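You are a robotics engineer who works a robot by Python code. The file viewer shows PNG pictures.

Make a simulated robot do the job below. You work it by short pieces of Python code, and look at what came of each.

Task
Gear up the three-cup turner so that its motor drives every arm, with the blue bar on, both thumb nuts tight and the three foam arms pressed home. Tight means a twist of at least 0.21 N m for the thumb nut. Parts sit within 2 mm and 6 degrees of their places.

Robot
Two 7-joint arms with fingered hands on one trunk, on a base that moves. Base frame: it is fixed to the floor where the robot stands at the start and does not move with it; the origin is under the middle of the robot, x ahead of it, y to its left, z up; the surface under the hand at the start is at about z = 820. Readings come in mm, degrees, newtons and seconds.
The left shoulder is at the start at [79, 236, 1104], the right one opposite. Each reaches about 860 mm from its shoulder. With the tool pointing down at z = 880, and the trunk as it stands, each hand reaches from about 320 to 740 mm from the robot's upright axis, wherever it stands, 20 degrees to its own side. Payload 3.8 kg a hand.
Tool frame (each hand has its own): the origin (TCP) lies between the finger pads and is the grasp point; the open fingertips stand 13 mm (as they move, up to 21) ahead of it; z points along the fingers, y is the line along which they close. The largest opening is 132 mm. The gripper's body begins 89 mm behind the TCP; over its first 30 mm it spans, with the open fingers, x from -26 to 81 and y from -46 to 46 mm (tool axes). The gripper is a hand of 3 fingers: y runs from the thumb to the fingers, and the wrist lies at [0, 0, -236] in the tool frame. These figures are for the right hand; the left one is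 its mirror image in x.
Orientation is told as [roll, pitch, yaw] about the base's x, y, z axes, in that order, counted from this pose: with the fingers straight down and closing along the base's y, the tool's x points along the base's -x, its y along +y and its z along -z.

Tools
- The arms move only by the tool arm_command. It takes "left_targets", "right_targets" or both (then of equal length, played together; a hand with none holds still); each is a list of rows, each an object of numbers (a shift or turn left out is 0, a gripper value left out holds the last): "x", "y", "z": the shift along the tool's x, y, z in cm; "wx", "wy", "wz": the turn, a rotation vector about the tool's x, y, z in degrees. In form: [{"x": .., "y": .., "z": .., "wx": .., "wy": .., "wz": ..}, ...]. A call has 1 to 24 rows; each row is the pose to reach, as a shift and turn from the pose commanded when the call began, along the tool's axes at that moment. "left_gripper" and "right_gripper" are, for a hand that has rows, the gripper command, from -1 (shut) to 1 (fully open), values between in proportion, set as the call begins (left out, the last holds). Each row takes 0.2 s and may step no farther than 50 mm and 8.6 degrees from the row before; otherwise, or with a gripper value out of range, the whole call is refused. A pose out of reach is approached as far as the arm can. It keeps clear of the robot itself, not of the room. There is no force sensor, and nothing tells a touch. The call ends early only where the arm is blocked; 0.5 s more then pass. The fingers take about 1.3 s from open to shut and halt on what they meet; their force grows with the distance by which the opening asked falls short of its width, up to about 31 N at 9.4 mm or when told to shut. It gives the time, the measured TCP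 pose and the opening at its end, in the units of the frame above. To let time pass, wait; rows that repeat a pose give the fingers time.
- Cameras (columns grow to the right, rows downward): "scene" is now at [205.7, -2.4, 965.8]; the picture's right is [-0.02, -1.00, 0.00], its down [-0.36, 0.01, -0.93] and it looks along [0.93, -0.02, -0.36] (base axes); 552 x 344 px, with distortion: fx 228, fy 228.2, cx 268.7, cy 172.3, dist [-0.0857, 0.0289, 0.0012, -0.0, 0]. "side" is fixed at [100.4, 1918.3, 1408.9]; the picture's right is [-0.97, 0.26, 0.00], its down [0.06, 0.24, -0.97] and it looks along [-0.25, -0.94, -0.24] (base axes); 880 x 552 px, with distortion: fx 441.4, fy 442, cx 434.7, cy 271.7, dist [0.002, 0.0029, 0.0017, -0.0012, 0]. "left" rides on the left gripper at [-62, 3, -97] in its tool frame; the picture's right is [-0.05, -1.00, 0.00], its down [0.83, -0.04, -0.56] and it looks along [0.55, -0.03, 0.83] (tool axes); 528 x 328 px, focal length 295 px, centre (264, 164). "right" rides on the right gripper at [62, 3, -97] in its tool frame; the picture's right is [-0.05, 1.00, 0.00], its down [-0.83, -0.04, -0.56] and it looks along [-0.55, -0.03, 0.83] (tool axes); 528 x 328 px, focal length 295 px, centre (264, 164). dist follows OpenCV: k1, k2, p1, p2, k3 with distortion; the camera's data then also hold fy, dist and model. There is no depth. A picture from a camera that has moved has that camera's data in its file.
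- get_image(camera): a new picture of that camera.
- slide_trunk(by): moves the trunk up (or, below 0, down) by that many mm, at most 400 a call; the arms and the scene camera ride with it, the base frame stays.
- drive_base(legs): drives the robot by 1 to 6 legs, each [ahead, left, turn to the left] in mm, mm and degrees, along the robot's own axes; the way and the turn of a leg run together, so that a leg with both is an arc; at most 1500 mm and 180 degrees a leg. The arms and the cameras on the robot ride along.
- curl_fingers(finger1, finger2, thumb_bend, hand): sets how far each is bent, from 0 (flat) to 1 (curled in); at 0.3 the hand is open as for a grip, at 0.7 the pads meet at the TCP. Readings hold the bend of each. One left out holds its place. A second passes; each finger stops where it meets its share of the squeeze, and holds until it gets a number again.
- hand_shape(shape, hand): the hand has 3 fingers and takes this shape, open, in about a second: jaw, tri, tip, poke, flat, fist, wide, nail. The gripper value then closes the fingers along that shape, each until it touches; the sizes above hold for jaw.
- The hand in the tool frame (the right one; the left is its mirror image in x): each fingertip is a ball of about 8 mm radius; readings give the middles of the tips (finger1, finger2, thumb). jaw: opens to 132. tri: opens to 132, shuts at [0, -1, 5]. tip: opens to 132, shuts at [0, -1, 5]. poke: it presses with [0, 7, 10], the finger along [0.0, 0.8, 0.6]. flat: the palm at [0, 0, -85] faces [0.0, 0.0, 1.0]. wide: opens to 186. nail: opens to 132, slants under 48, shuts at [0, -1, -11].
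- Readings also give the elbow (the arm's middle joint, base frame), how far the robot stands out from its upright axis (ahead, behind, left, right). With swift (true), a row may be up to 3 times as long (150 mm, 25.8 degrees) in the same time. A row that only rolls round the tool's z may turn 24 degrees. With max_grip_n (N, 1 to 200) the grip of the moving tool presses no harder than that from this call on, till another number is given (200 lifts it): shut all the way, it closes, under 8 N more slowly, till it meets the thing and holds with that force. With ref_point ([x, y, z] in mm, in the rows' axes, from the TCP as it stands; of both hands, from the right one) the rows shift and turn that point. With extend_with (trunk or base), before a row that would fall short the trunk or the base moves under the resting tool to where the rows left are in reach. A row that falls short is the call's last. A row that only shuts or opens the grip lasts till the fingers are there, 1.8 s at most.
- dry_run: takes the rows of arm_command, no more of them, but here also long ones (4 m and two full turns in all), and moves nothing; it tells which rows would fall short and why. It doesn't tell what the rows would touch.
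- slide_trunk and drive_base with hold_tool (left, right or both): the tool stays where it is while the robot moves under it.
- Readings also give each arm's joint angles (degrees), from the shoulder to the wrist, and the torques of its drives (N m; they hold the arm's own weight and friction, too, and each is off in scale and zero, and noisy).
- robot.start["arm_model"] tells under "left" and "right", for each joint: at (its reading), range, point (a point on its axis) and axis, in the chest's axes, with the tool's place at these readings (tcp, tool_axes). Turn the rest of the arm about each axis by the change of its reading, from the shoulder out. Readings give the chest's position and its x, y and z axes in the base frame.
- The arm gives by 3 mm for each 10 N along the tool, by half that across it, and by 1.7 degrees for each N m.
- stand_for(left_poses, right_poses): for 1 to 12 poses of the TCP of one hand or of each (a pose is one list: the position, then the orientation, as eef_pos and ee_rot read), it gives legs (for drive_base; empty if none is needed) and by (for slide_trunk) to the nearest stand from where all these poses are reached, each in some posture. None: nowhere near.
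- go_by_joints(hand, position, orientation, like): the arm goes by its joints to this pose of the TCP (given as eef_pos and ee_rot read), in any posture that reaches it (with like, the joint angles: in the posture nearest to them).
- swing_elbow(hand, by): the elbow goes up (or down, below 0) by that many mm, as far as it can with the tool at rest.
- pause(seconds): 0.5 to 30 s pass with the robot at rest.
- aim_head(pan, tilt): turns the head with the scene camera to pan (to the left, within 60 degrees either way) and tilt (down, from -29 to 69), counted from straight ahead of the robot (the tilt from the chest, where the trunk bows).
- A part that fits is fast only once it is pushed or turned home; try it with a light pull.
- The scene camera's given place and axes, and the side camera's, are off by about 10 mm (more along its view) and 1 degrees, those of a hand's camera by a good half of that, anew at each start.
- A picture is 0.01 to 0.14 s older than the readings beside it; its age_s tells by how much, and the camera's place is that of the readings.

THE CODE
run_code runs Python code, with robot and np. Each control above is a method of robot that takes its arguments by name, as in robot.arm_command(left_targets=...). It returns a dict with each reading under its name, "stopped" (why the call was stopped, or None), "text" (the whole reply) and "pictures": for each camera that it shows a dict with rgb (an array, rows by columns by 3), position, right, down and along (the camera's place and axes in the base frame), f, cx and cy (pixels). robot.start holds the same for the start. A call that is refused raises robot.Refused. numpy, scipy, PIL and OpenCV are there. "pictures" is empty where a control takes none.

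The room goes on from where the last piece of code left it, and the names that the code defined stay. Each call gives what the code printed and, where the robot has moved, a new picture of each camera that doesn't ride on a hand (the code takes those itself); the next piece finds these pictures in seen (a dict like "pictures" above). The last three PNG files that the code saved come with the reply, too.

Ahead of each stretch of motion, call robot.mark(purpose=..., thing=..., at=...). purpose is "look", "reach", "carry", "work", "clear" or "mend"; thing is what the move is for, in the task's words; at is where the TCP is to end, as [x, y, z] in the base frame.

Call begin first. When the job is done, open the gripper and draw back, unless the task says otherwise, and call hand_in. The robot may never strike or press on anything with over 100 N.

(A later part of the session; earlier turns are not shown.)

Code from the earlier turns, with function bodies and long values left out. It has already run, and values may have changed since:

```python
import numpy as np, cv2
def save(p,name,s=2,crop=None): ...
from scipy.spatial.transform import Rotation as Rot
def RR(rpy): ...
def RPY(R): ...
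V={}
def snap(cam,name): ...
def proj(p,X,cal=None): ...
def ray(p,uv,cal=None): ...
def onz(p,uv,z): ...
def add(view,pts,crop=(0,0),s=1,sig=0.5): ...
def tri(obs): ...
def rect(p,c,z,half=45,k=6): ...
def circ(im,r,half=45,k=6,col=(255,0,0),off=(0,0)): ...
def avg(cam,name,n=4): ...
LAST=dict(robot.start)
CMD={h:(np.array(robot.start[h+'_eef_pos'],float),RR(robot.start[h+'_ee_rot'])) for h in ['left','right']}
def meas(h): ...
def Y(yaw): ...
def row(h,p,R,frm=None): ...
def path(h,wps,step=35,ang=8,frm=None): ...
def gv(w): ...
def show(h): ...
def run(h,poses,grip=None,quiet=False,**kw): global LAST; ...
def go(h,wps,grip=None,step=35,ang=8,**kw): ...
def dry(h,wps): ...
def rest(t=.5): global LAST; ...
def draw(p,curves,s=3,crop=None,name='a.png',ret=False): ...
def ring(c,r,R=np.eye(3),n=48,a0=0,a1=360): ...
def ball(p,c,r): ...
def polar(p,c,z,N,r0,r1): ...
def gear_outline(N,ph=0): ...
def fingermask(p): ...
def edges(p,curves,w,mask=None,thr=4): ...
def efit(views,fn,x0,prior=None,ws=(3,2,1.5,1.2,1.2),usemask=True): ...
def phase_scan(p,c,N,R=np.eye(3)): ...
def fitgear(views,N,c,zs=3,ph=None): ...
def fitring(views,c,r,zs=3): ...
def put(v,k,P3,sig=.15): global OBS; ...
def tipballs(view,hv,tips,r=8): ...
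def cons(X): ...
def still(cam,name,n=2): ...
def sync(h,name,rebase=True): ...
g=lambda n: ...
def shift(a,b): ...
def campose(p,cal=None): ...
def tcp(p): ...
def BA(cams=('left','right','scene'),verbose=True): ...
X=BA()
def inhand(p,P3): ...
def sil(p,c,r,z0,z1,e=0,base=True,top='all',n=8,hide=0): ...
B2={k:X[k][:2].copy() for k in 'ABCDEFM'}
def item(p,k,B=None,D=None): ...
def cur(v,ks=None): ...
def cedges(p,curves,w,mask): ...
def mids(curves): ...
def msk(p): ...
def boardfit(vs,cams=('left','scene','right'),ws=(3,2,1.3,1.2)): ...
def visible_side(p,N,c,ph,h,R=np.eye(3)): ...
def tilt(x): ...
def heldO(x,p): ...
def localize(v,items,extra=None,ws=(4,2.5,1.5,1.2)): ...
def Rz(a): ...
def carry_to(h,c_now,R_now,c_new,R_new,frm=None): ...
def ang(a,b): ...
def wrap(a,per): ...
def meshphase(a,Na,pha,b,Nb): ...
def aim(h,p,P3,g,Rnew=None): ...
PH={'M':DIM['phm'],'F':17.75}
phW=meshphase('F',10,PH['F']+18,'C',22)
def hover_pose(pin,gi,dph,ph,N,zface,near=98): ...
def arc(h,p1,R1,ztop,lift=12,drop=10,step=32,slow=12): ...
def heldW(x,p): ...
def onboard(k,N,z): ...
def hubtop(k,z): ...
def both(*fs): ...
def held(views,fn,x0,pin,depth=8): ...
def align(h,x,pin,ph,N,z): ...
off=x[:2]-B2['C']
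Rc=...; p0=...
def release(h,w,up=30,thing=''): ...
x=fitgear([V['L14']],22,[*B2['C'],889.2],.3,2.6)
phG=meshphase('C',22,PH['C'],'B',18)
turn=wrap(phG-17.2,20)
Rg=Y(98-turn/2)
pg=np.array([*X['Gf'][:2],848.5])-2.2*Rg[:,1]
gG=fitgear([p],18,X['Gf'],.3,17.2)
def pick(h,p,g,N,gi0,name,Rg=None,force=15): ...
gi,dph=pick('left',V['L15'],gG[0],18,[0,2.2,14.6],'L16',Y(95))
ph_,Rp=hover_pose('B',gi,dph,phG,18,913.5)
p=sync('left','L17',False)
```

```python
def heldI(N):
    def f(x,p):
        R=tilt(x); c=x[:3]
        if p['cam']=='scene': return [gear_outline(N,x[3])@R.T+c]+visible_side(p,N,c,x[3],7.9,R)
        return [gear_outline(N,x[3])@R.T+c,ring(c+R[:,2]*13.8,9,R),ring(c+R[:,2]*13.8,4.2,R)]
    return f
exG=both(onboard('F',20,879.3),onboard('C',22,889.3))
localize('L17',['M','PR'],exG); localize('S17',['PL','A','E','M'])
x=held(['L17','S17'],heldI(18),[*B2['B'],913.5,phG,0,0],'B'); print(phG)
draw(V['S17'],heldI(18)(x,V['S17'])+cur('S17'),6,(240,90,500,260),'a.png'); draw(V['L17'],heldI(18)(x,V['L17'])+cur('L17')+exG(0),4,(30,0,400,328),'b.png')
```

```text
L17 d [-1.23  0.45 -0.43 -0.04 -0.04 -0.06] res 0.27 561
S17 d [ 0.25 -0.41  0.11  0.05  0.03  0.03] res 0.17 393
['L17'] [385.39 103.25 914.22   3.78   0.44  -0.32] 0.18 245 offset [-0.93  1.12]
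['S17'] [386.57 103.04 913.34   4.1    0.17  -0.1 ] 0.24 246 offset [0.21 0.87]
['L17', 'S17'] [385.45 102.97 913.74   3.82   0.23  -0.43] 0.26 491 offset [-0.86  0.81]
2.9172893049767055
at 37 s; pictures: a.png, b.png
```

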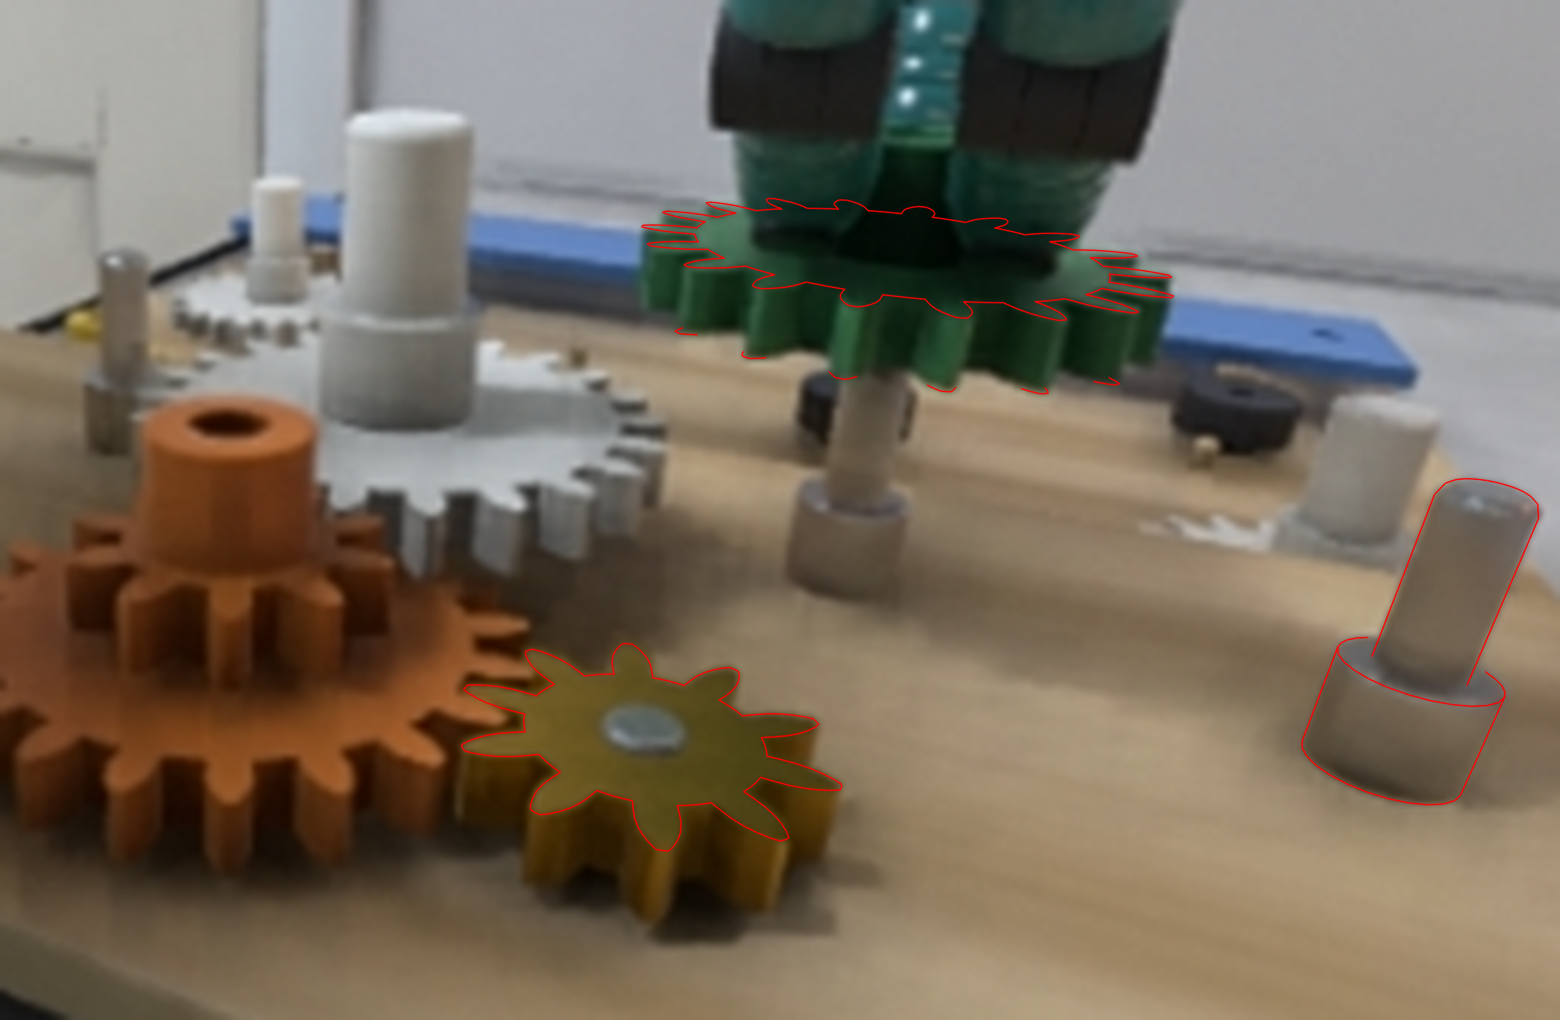

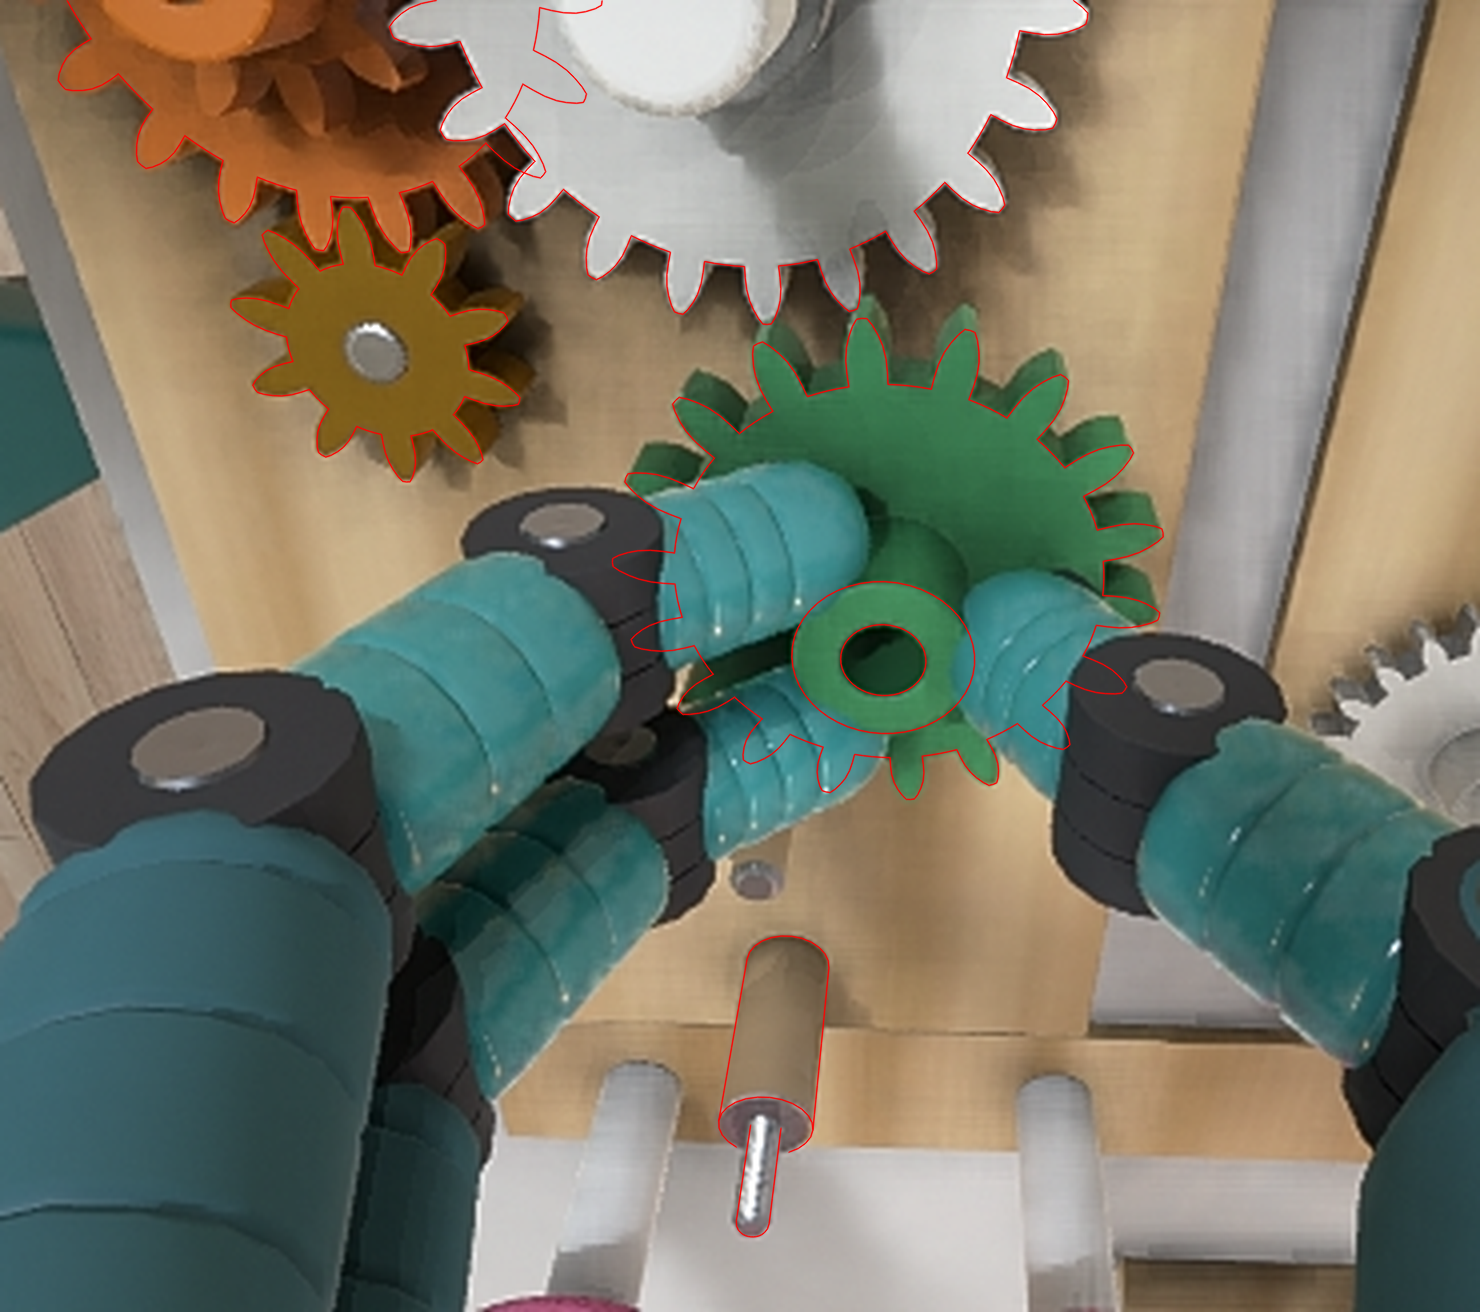

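```python
cnt=[20]
def look(h,vh,exh,vs,fn,x0,pin,depth=8):
    cnt[0]+=1; a,b='H%d'%cnt[0],'S%d'%cnt[0]
    still(h,a); avg('scene',b,2)
    localize(a,vh,exh); localize(b,vs)
    return held([a,b],fn,x0,pin,depth),a,b
def seat(h,x,pin,ph,N,fn,vh,exh,vs,zseat=888.5):
    for it in range(3):
        off=x[:2]-tilt(x)[:2,2]*8-B2[pin]; dp=wrap(ph-x[3],360/N); tl=np.hypot(x[4],x[5])
        if np.linalg.norm(off)<.85 and abs(dp)*N/20<1.1 and tl<1.2: break
        c=np.r_[B2[pin]+.25*off,min(x[2],911.3)]
        go(h,[carry_to(h,x[:3],tilt(x)@Rz(x[3]),c,Rz(x[3]+dp))],step=4,ang=2,quiet=True)
        x,a,b=look(h,vh,exh,vs,fn,[*c,x[3]+dp,0,0],pin)
    else:
        print('NOT ALIGNED'); return x,a,b,False
    p0,Rc=CMD[h]; dz=x[2]-907.5; p1=p0-[*(off*.6),dz]
    go(h,[(p1,Rc,3.5),(p1-[0,0,907.5-zseat],Rc,4)])
    x,a,b=look(h,vh,exh,vs,fn,[*B2[pin],889.3,x[3],0,0],pin)
    return x,a,b,True
x,a,b,ok=seat('left',x,'B',phG,18,heldI(18),['M','PR'],exG,['PL','A','E','M'])
save(V[a],'a.png',2.5); save(V[b],'b.png',6,(240,90,500,260))
```

```text
H21 d [-1.05  0.19  0.22  0.01 -0.03 -0.12] res 0.25 560
S21 d [ 0.25 -0.45  0.07  0.05  0.02  0.03] res 0.19 394
['H21'] [385.71 102.45 911.93   3.21   0.15   0.01] 0.19 244 offset [-0.66  0.27]
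['S21'] [387.35 102.16 910.87   3.13  -0.41   0.3 ] 0.23 228 offset [ 0.94 -0.1 ]
['H21', 'S21'] [385.76 102.17 911.47   3.26  -0.08  -0.12] 0.26 473 offset [-0.6  -0.04]
left t 39.1 pos [389.4, 101.5, 903.5] rot [0.6, 0.3, 97.2] cmd [389.94 101.17 902.74] [ 0.46  0.17 96.71] w 8.5 stopped None
  tips [[-11.3, 12.3, 5.3], [12.8, 9.4, 4.9], [-0.2, -13.4, 2.8]] q [99.3, 56.8, -60.2, 124.4, -86.1, 97.0, 96.8] tau [11.02, 1.99, 6.59, 0.82, -0.09, -0.71, -0.01] chest [33.6, 0.4, 1100.8]
H22 d [-0.33  1.    0.64  0.08 -0.07  0.06] res 0.29 535
S22 d [ 0.25 -0.47  0.06  0.04  0.03  0.03] res 0.17 396
['H22'] [386.15 102.21 889.72   3.1    0.29   0.25] 0.21 248 offset [-0.25  0.06]
['S22'] [386.69 101.68 889.12   2.52  -0.16  -0.35] 0.24 300 offset [ 0.36 -0.53]
['H22', 'S22'] [386.21 101.95 889.26   3.2    0.15  -0.07] 0.27 547 offset [-0.15 -0.22]
at 39 s; pictures: scene, side, a.png, b.png
```

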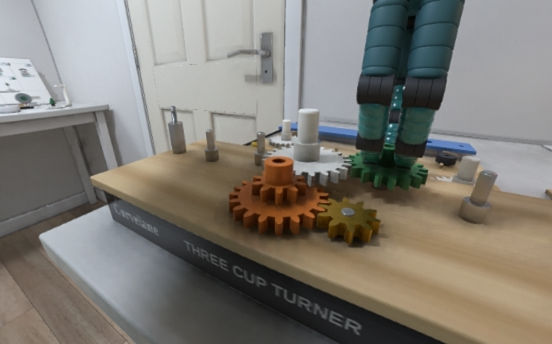

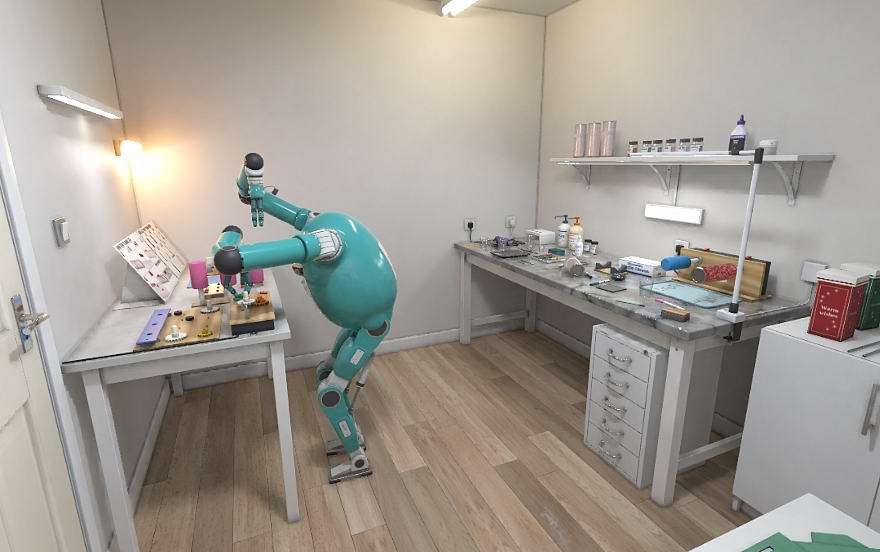

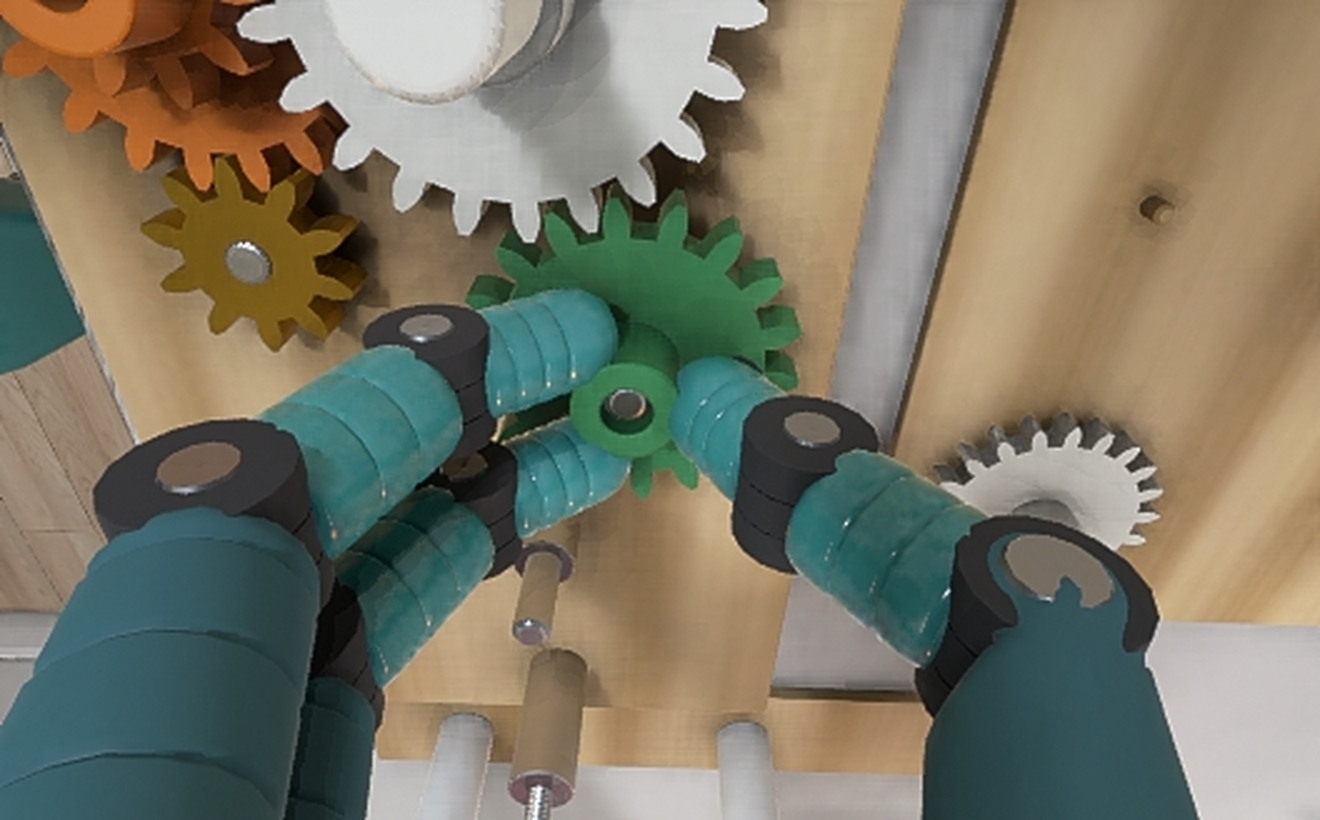

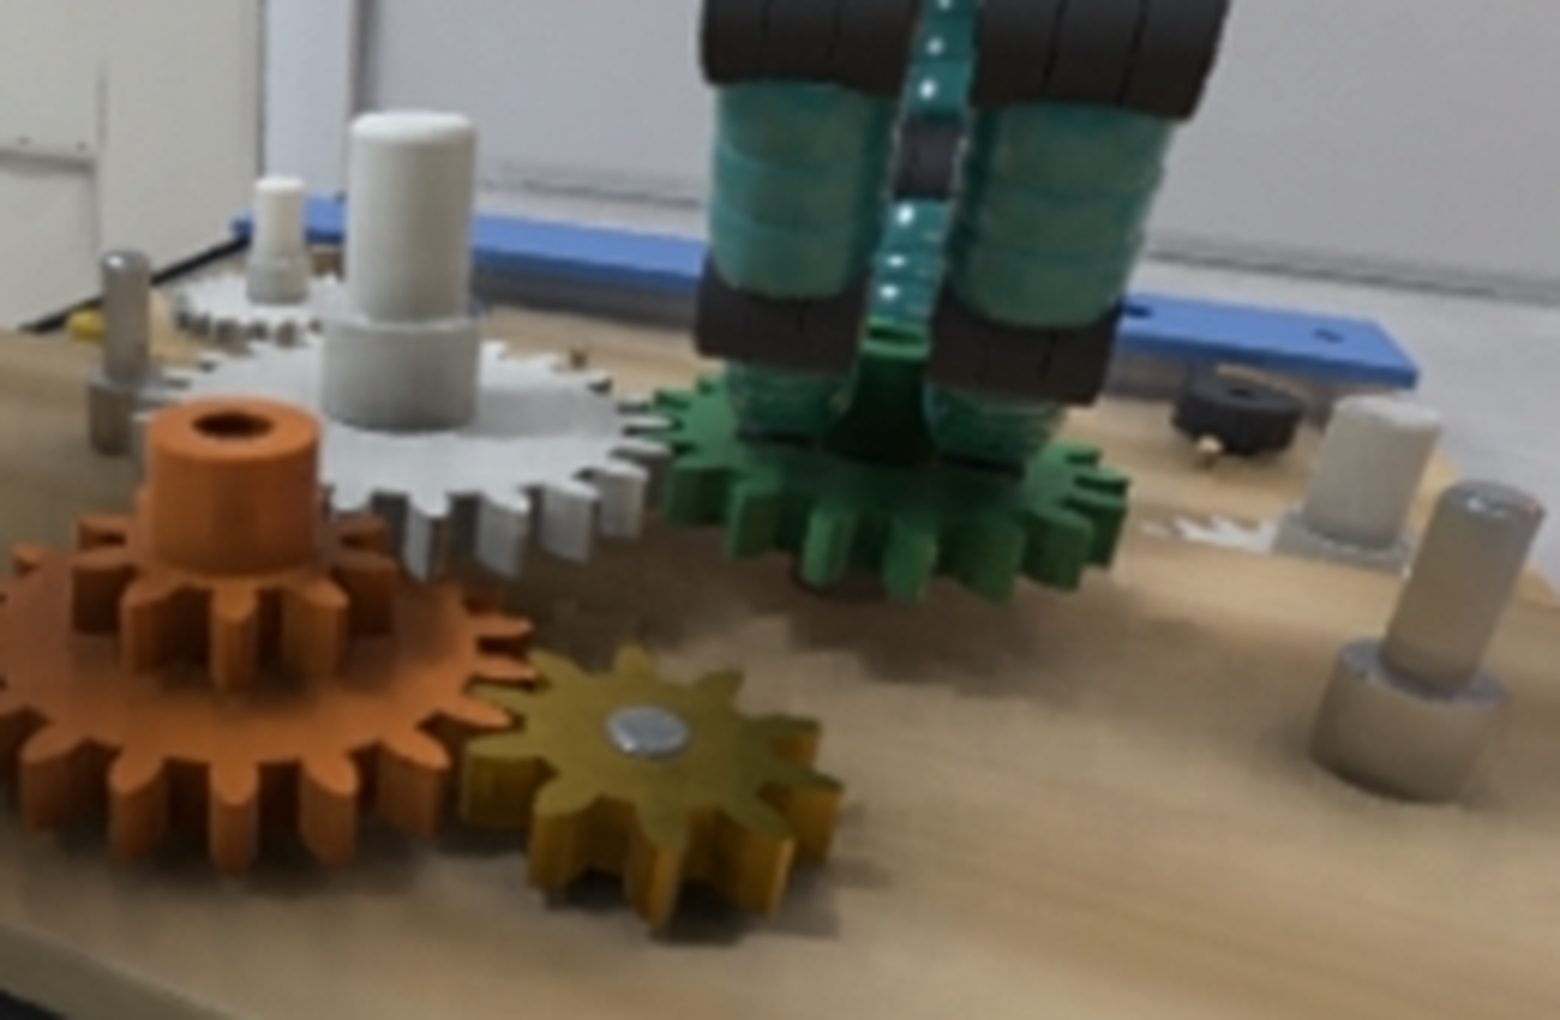

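```python
add('right0',dict(f1t=(465,265),f2t=(537,481),f3t=(595,635)),(0,0),2.5)
for v,uv in [('L17',(474/2.5,680/2.5)),('L17',(735/2.5,688/2.5)),('L2',(540/3,878/3)),('L2',(855/3,885/3)),('L11',(518/2.5,726/2.5)),('L11',(746/2.5,738/2.5)),('scene0',(404,283)),('scene0',(340,208)),('scene0',(310,174))]:
    print(v,onz(V[v],uv,826))
for z in [1000,1020,1040]:
    print(z,[onz(V['right0'],np.array(uv)/2.5,z) for uv in [(465,265),(537,481),(595,635)]])
def onx(p,uv,x):
    t,d=ray(p,uv); return t+d*(x-t[0])/d[0]
save(V['S3'],'a.png',6,(300,0,480,180)); save(V['scene0'],'b.png',4,(270,0,552,344))
t,R=tcp(V['L3'])
for uv in [(444,34),(440,62),(425,66)]: print(R.T@(onx(V['S3'],uv,505)-t))
```

```text
L17 [ 348.25 -111.05  826.  ]
L17 [458.7  -96.87 826.  ]
L2 [458.48 -97.84 826.  ]
L2 [567.85 -83.95 826.  ]
L11 [ 348.84 -111.51  826.  ]
L11 [459.51 -98.36 826.  ]
scene0 [ 348.32 -110.82  826.  ]
scene0 [459.68 -98.51 826.  ]
scene0 [570.72 -85.2  826.  ]
1000 [array([ 349.73, -111.97, 1000.  ]), array([ 460.11,  -99.81, 1000.  ]), array([ 571.8,  -83.8, 1000. ])]
1020 [array([ 341.8 , -105.87, 1020.  ]), array([ 444.15,  -94.59, 1020.  ]), array([ 547.71,  -79.74, 1020.  ])]
1040 [array([ 333.87,  -99.77, 1040.  ]), array([ 428.19,  -89.38, 1040.  ]), array([ 523.63,  -75.69, 1040.  ])]
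[  40.73    9.69 -131.28]
[  43.08   10.02 -106.18]
[  30.72    8.25 -102.39]
at 39 s; pictures: a.png, b.png
```

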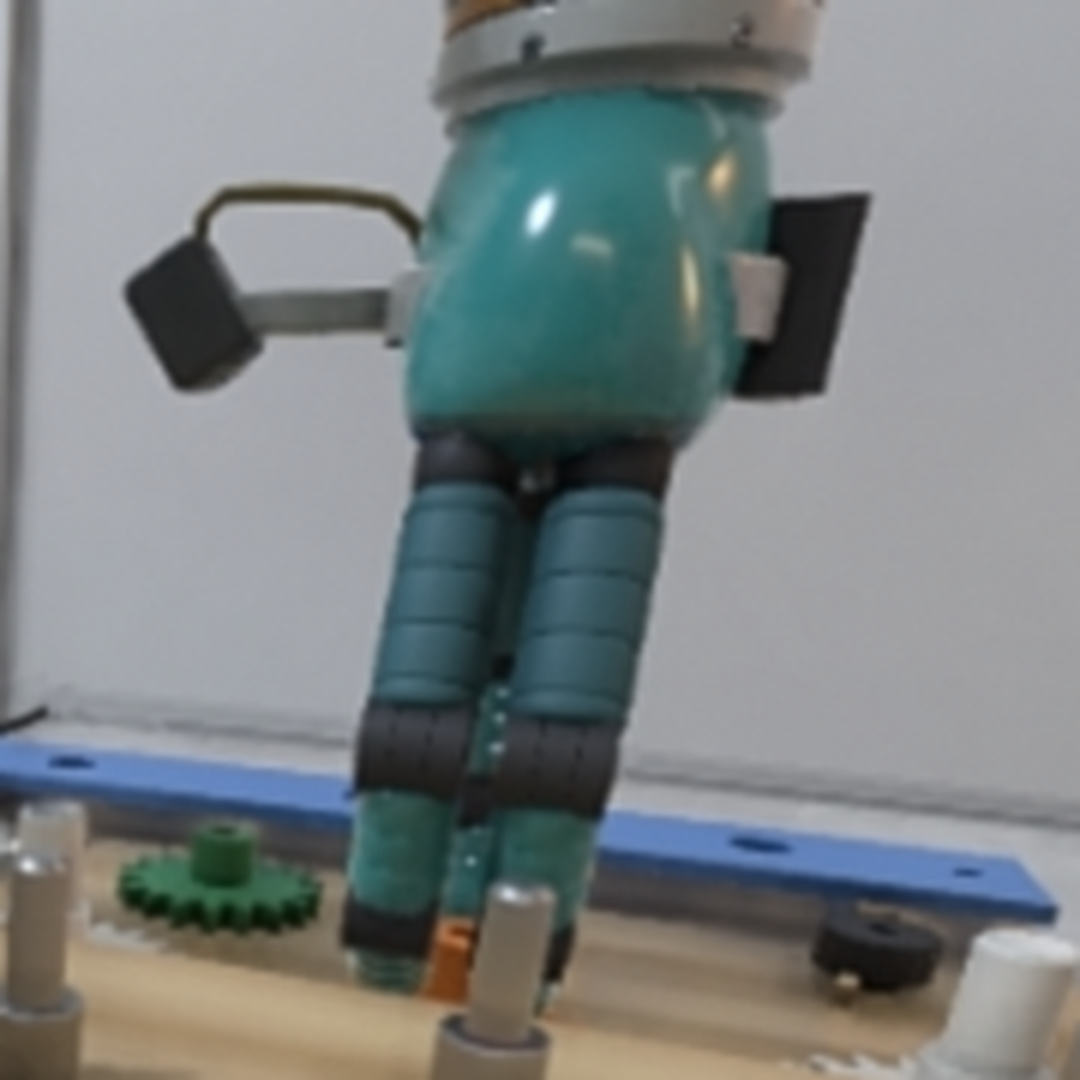

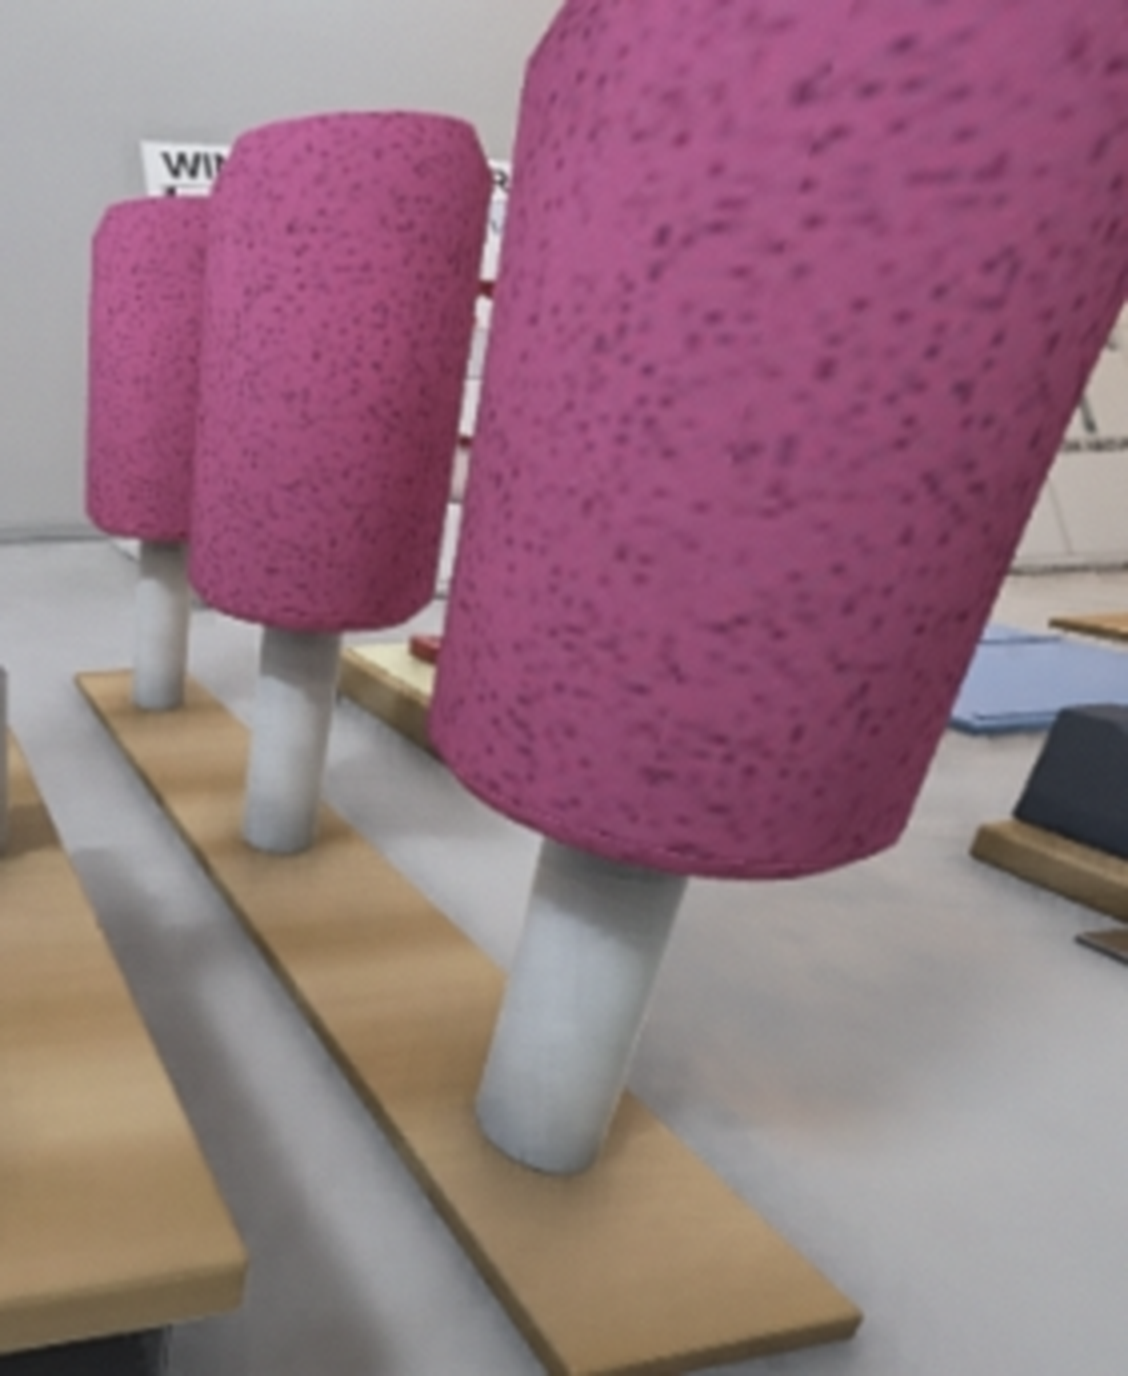

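```python
def run2(pl,pr,gl=None,gr=None,**kw):
    global LAST
    n=max(len(pl),len(pr)); assert n<=24
    pl=pl+[pl[-1]]*(n-len(pl)); pr=pr+[pr[-1]]*(n-len(pr))
    a=dict(left_targets=[row('left',*q) for q in pl],right_targets=[row('right',*q) for q in pr])
    if gl is not None: a['left_gripper']=gl
    if gr is not None: a['right_gripper']=gr
    r=robot.arm_command(**a,**kw); LAST=dict(r); CMD['left']=pl[-1]; CMD['right']=pr[-1]
    if r['stopped']:
        print('STOPPED',r['stopped'],r['text'][:500]); CMD['left']=meas('left'); CMD['right']=meas('right')
    show('left'); show('right')
release('left',28,28,'green idler gear')
still('left','L23'); localize('L23',['M','PR','A'],exG)
x=fitgear([V['L23']],18,[*B2['B'],889.2],.3,3.2); print(x); PH['B']=x[0][3]
phA=meshphase('B',18,PH['B'],'A',22); turn=wrap(phA-15.4,360/22); print(phA,turn)
Rg=Y(98-turn/2); pg=np.array([*X['W1f'][:2],865.])-2.4*Rg[:,1]
robot.mark(purpose='reach',thing='white gear for the right arm',at=pg.tolist())
pl=arc('left',pg+[0,0,30],Rg,945,lift=0,drop=0,step=28)
pr=path('right',[((400,-200,1130),Y(0))],step=206/len(pl)+1)
run2(pl,pr,gl=gv(36))
p=sync('left','L24',False)
gW=fitgear([p],22,X['W1f'],.3,15.4); print(gW)
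still('right','R24')
save(V['L23'],'a.png',2.5); save(p,'b.png',2.5); save(V['R24'],'c.png',2.5)
```

```text
L23 d [-0.74 -0.77  0.73  0.05  0.12 -0.08] res 0.3 585
(array([386.4 , 102.64, 889.79,   4.2 ]), np.float64(0.21), 258)
1.3398073428548365 2.3034437064911994
left t 42.8 pos [452.1, 68.9, 943.8] rot [0.6, 0.2, 97.1] cmd [519.95  36.33 895.  ] [ 0.   -0.   96.85] w 35.8 stopped None
  tips [[-12.5, 26.5, 4.8], [12.2, 26.4, 5.1], [-0.6, -26.7, 4.1]] q [106.7, 50.3, -61.0, 107.5, -84.2, 100.2, 88.6] tau [14.3, 3.69, 8.05, 0.58, -0.11, 0.15, -0.02] chest [33.7, 0.2, 1101.0]
right t 42.8 pos [337.9, -92.1, 1156.4] rot [-0.1, 0.0, 0.1] cmd [ 400. -200. 1130.] [-0.  0.  0.] w 132.2 stopped None
  tips [[11.7, 73.3, 5.0], [-11.7, 74.4, 4.7], [0.4, -75.0, 4.2]] q [129.5, 55.9, -47.2, 110.1, -53.3, 115.4, -172.6] tau [12.92, 2.12, 3.03, -2.48, -0.1, 0.11, 0.08] chest [33.7, 0.2, 1101.0]
L24 tcp [450.66  69.41 943.43] [ 0.54  0.15 97.04] err [-69.29  33.08  48.43] [-0.21  0.52  0.19]
(array([517.37,  35.63, 834.82,  15.44]), np.float64(0.17), 293)
at 43 s; pictures: scene, side, a.png, b.png, c.png
```

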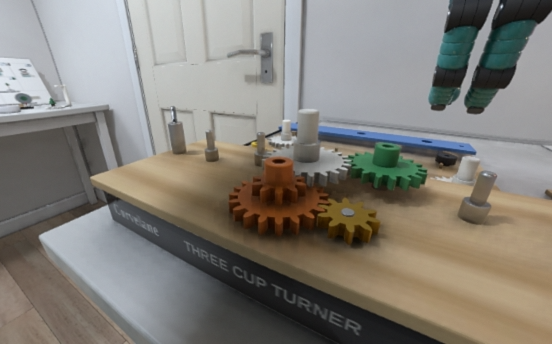

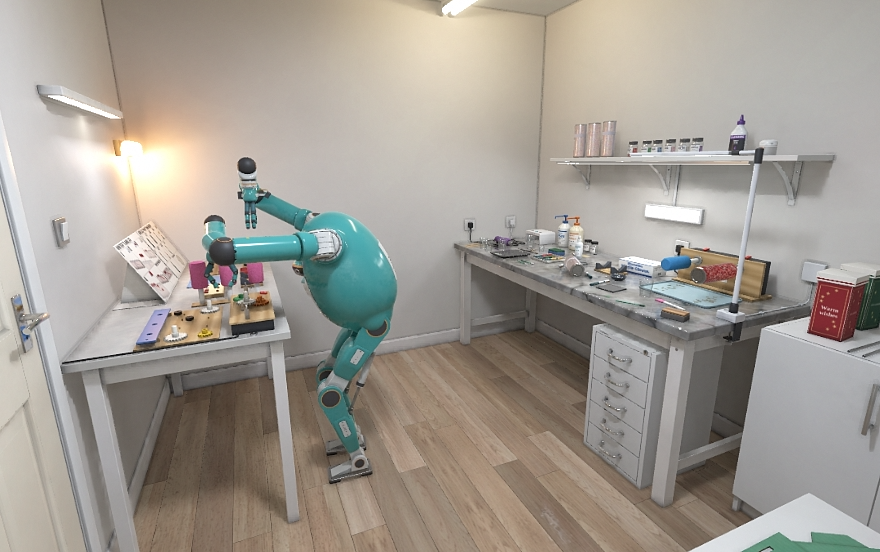

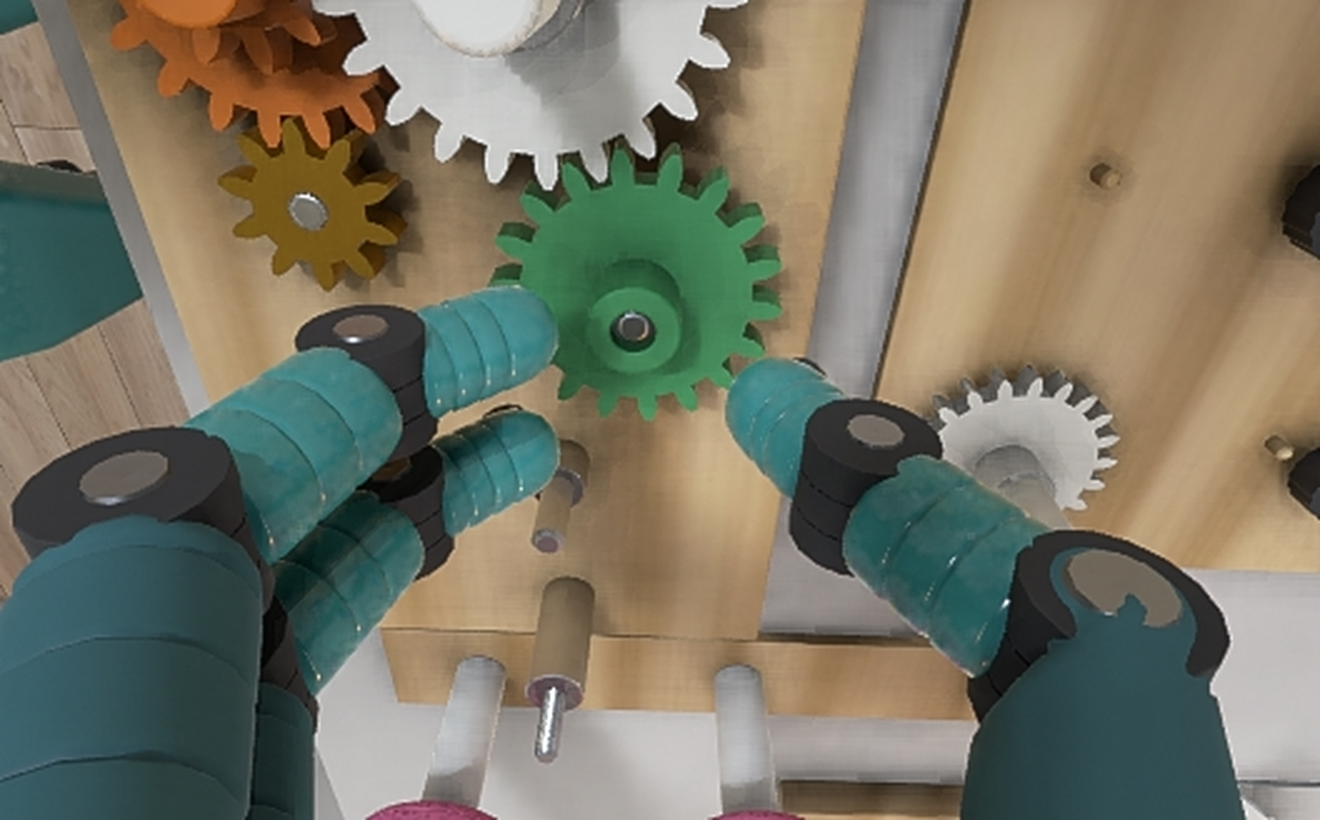

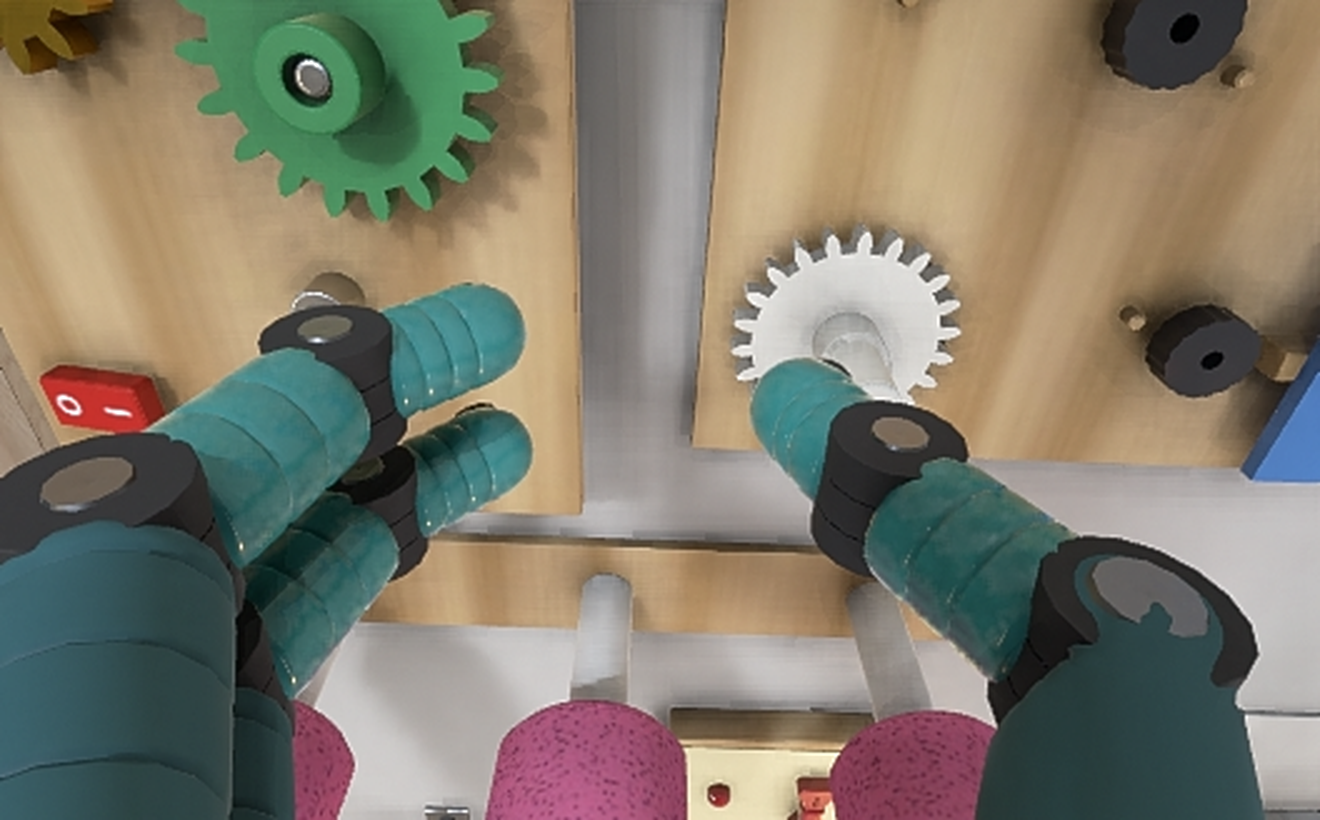

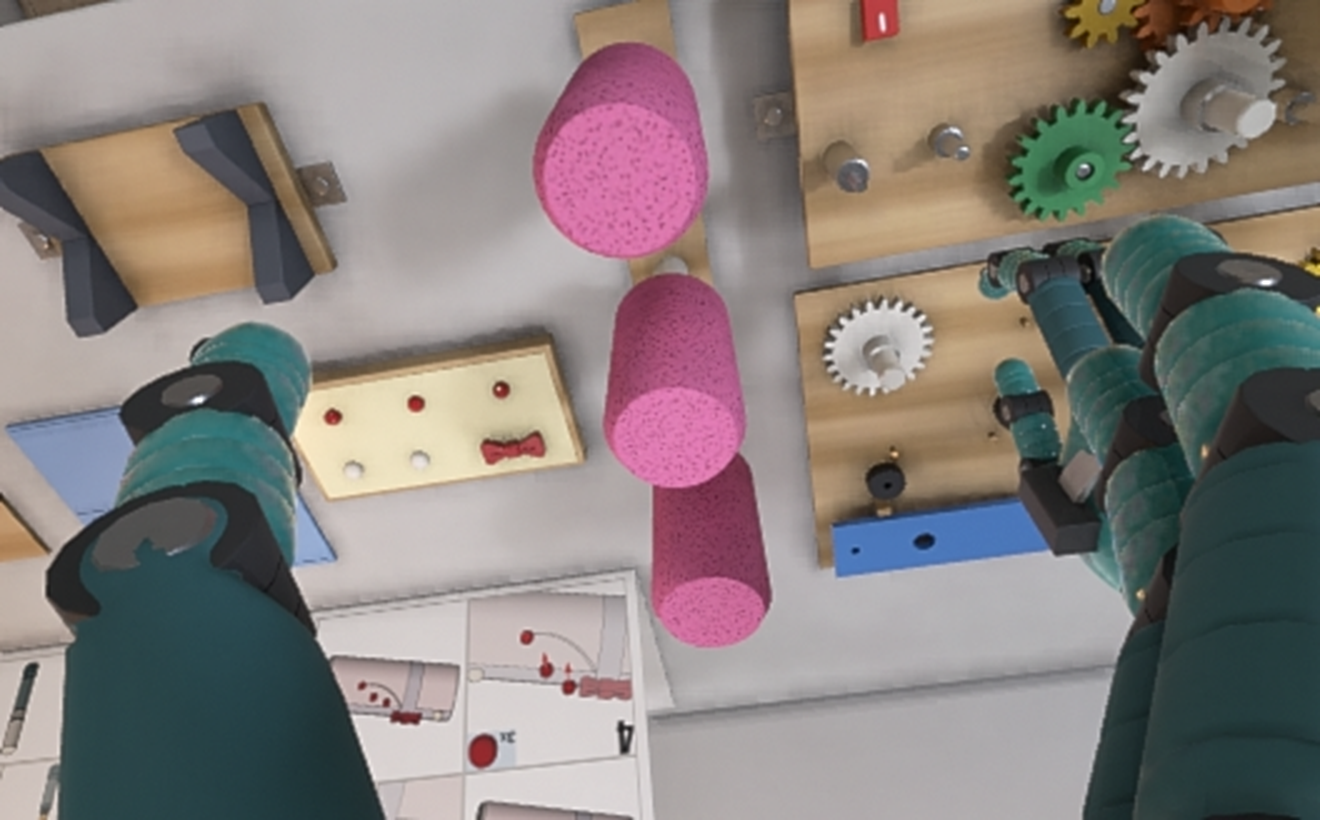

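```python
print(LAST['text'][:900]); print([k for k in LAST if k not in robot.start])
CMD['left']=meas('left'); CMD['right']=meas('right')
r=dry('right',[((400,-200,1120),Y(-60))])
```

```text
time_s: 42.8
left_eef_pos: [452.1, 68.9, 943.8]
left_ee_rot: [0.6, 0.2, 97.1]
left_width: 35.8
left_shape: jaw
left_bend: [0.59, 0.59, 0.59]
left_fingertips: [[-12.5, 26.5, 4.8], [12.2, 26.4, 5.1], [-0.6, -26.7, 4.1]]
left_joint angles: [106.7, 50.3, -61.0, 107.5, -84.2, 100.2, 88.6]
left_joint torques: [14.3, 3.69, 8.05, 0.58, -0.11, 0.15, -0.02]
left_elbow: [380.4, 353.5, 1122.8]
right_eef_pos: [337.9, -92.1, 1156.4]
right_ee_rot: [-0.1, 0.0, 0.1]
right_width: 132.2
right_shape: jaw
right_bend: [0.3, 0.3, 0.3]
right_fingertips: [[11.7, 73.3, 5.0], [-11.7, 74.4, 4.7], [0.4, -75.0, 4.2]]
right_joint angles: [129.5, 55.9, -47.2, 110.1, -53.3, 115.4, -172.6]
right_joint torques: [12.92, 2.12, 3.03, -2.48, -0.1, 0.11, 0.08]
right_elbow: [347.0, -356.0, 1247.5]
right hand out of reach, approached as far as the arm can: row 3 (row 3: joint 6, 7 at its end (1 is at the shoulder); short by 11.0
['right hand out of reach, approached as far as the arm can', "left joints allow a turn about the tool's z of", "right joints allow a turn about the tool's z of"]
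every row is in reach
right fingertips at the last pose, as now bent (base frame): [[458.0, -153.0, 1114.0], [470.0, -174.0, 1114.0], [335.0, -237.0, 1114.0]]
at 43 s; pictures: scene, side
```

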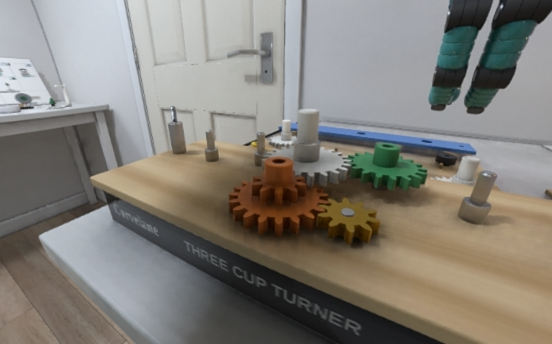

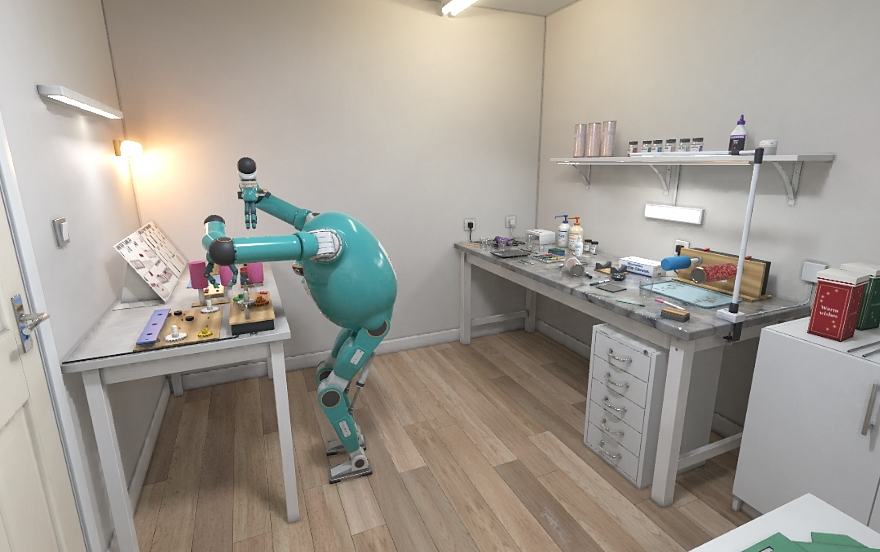

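```python
def short(r):
    k=[k for k in r if 'out of reach' in k or 'blocked' in k or 'short' in k]
    if k: print('SHORT',[(q,r[q]) for q in k])
    return bool(k) or bool(r['stopped'])
class Halt(Exception): pass
def run(h,poses,grip=None,quiet=False,**kw):
    global LAST
    for i in range(0,len(poses),24):
        ch=poses[i:i+24]
        a={h+'_targets':[row(h,p,R) for p,R in ch]}
        if grip is not None and i==0: a[h+'_gripper']=grip
        r=robot.arm_command(**a,**kw); LAST=dict(r); CMD[h]=ch[-1]
        if short(r):
            CMD[h]=meas(h); show(h); print(r['text'][-700:]); raise Halt(r['stopped'])
    if not quiet: show(h)
    return r
def run2(pl,pr,gl=None,gr=None,**kw):
    global LAST
    n=max(len(pl),len(pr)); assert n<=24
    pl=pl+[pl[-1]]*(n-len(pl)); pr=pr+[pr[-1]]*(n-len(pr))
    a=dict(left_targets=[row('left',*q) for q in pl],right_targets=[row('right',*q) for q in pr])
    if gl is not None: a['left_gripper']=gl
    if gr is not None: a['right_gripper']=gr
    r=robot.arm_command(**a,**kw); LAST=dict(r); CMD['left']=pl[-1]; CMD['right']=pr[-1]
    show('left'); show('right')
    if short(r):
        CMD['left']=meas('left'); CMD['right']=meas('right'); print(r['text'][-700:]); raise Halt(r['stopped'])
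CMD['left']=((meas('left')[0]+tcp(V['L24'])[0])/2,Rot.from_rotvec(np.radians([0.1,-.35,-.1])).as_matrix()@meas('left')[1])
pl=path('left',[((495,48,935),Rg,18),(pg+[-5,2,50],Rg,15),(pg+[0,0,30],Rg,10)])
pr=path('right',[((400,-200,1120),Y(-60))],ang=7.6)
run2(pl,pr)
p=sync('left','L25',False)
gW=fitgear([p],22,X['W1f'],.3,15.4); print(gW)
still('right','R25')
save(p,'b.png',2.5); save(V['R25'],'c.png',2.5)
```

```text
left t 44.8 pos [519.9, 37.8, 894.7] rot [0.5, 0.0, 97.0] cmd [519.95  36.33 895.  ] [ 0.    0.   96.85] w 35.8 stopped None
  tips [[-12.5, 26.5, 4.8], [12.2, 26.4, 5.1], [-0.6, -26.7, 4.1]] q [105.9, 40.9, -65.6, 88.9, -91.4, 96.5, 77.8] tau [15.29, 4.91, 8.11, 1.28, -0.12, 0.07, -0.07] chest [33.7, -0.0, 1099.3]
right t 44.8 pos [399.5, -200.7, 1118.7] rot [-0.1, 0.5, -60.5] cmd [ 400. -200. 1120.] [  0.   0. -60.] w 132.2 stopped None
  tips [[11.7, 73.3, 5.0], [-11.7, 74.4, 4.7], [0.4, -75.0, 4.2]] q [127.4, 77.2, -60.8, 110.4, -58.1, 110.1, -139.1] tau [10.73, 1.43, 3.83, -1.9, -0.11, 0.06, 0.02] chest [33.7, -0.0, 1099.3]
L25 tcp [520.39  37.96 894.4 ] [ 0.53 -0.07 96.9 ] err [ 0.44  1.62 -0.6 ] [0.01 0.53 0.06]
(array([518.39,  36.17, 833.3 ,  15.48]), np.float64(0.26), 366)
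at 45 s; pictures: scene, side, b.png, c.png
```

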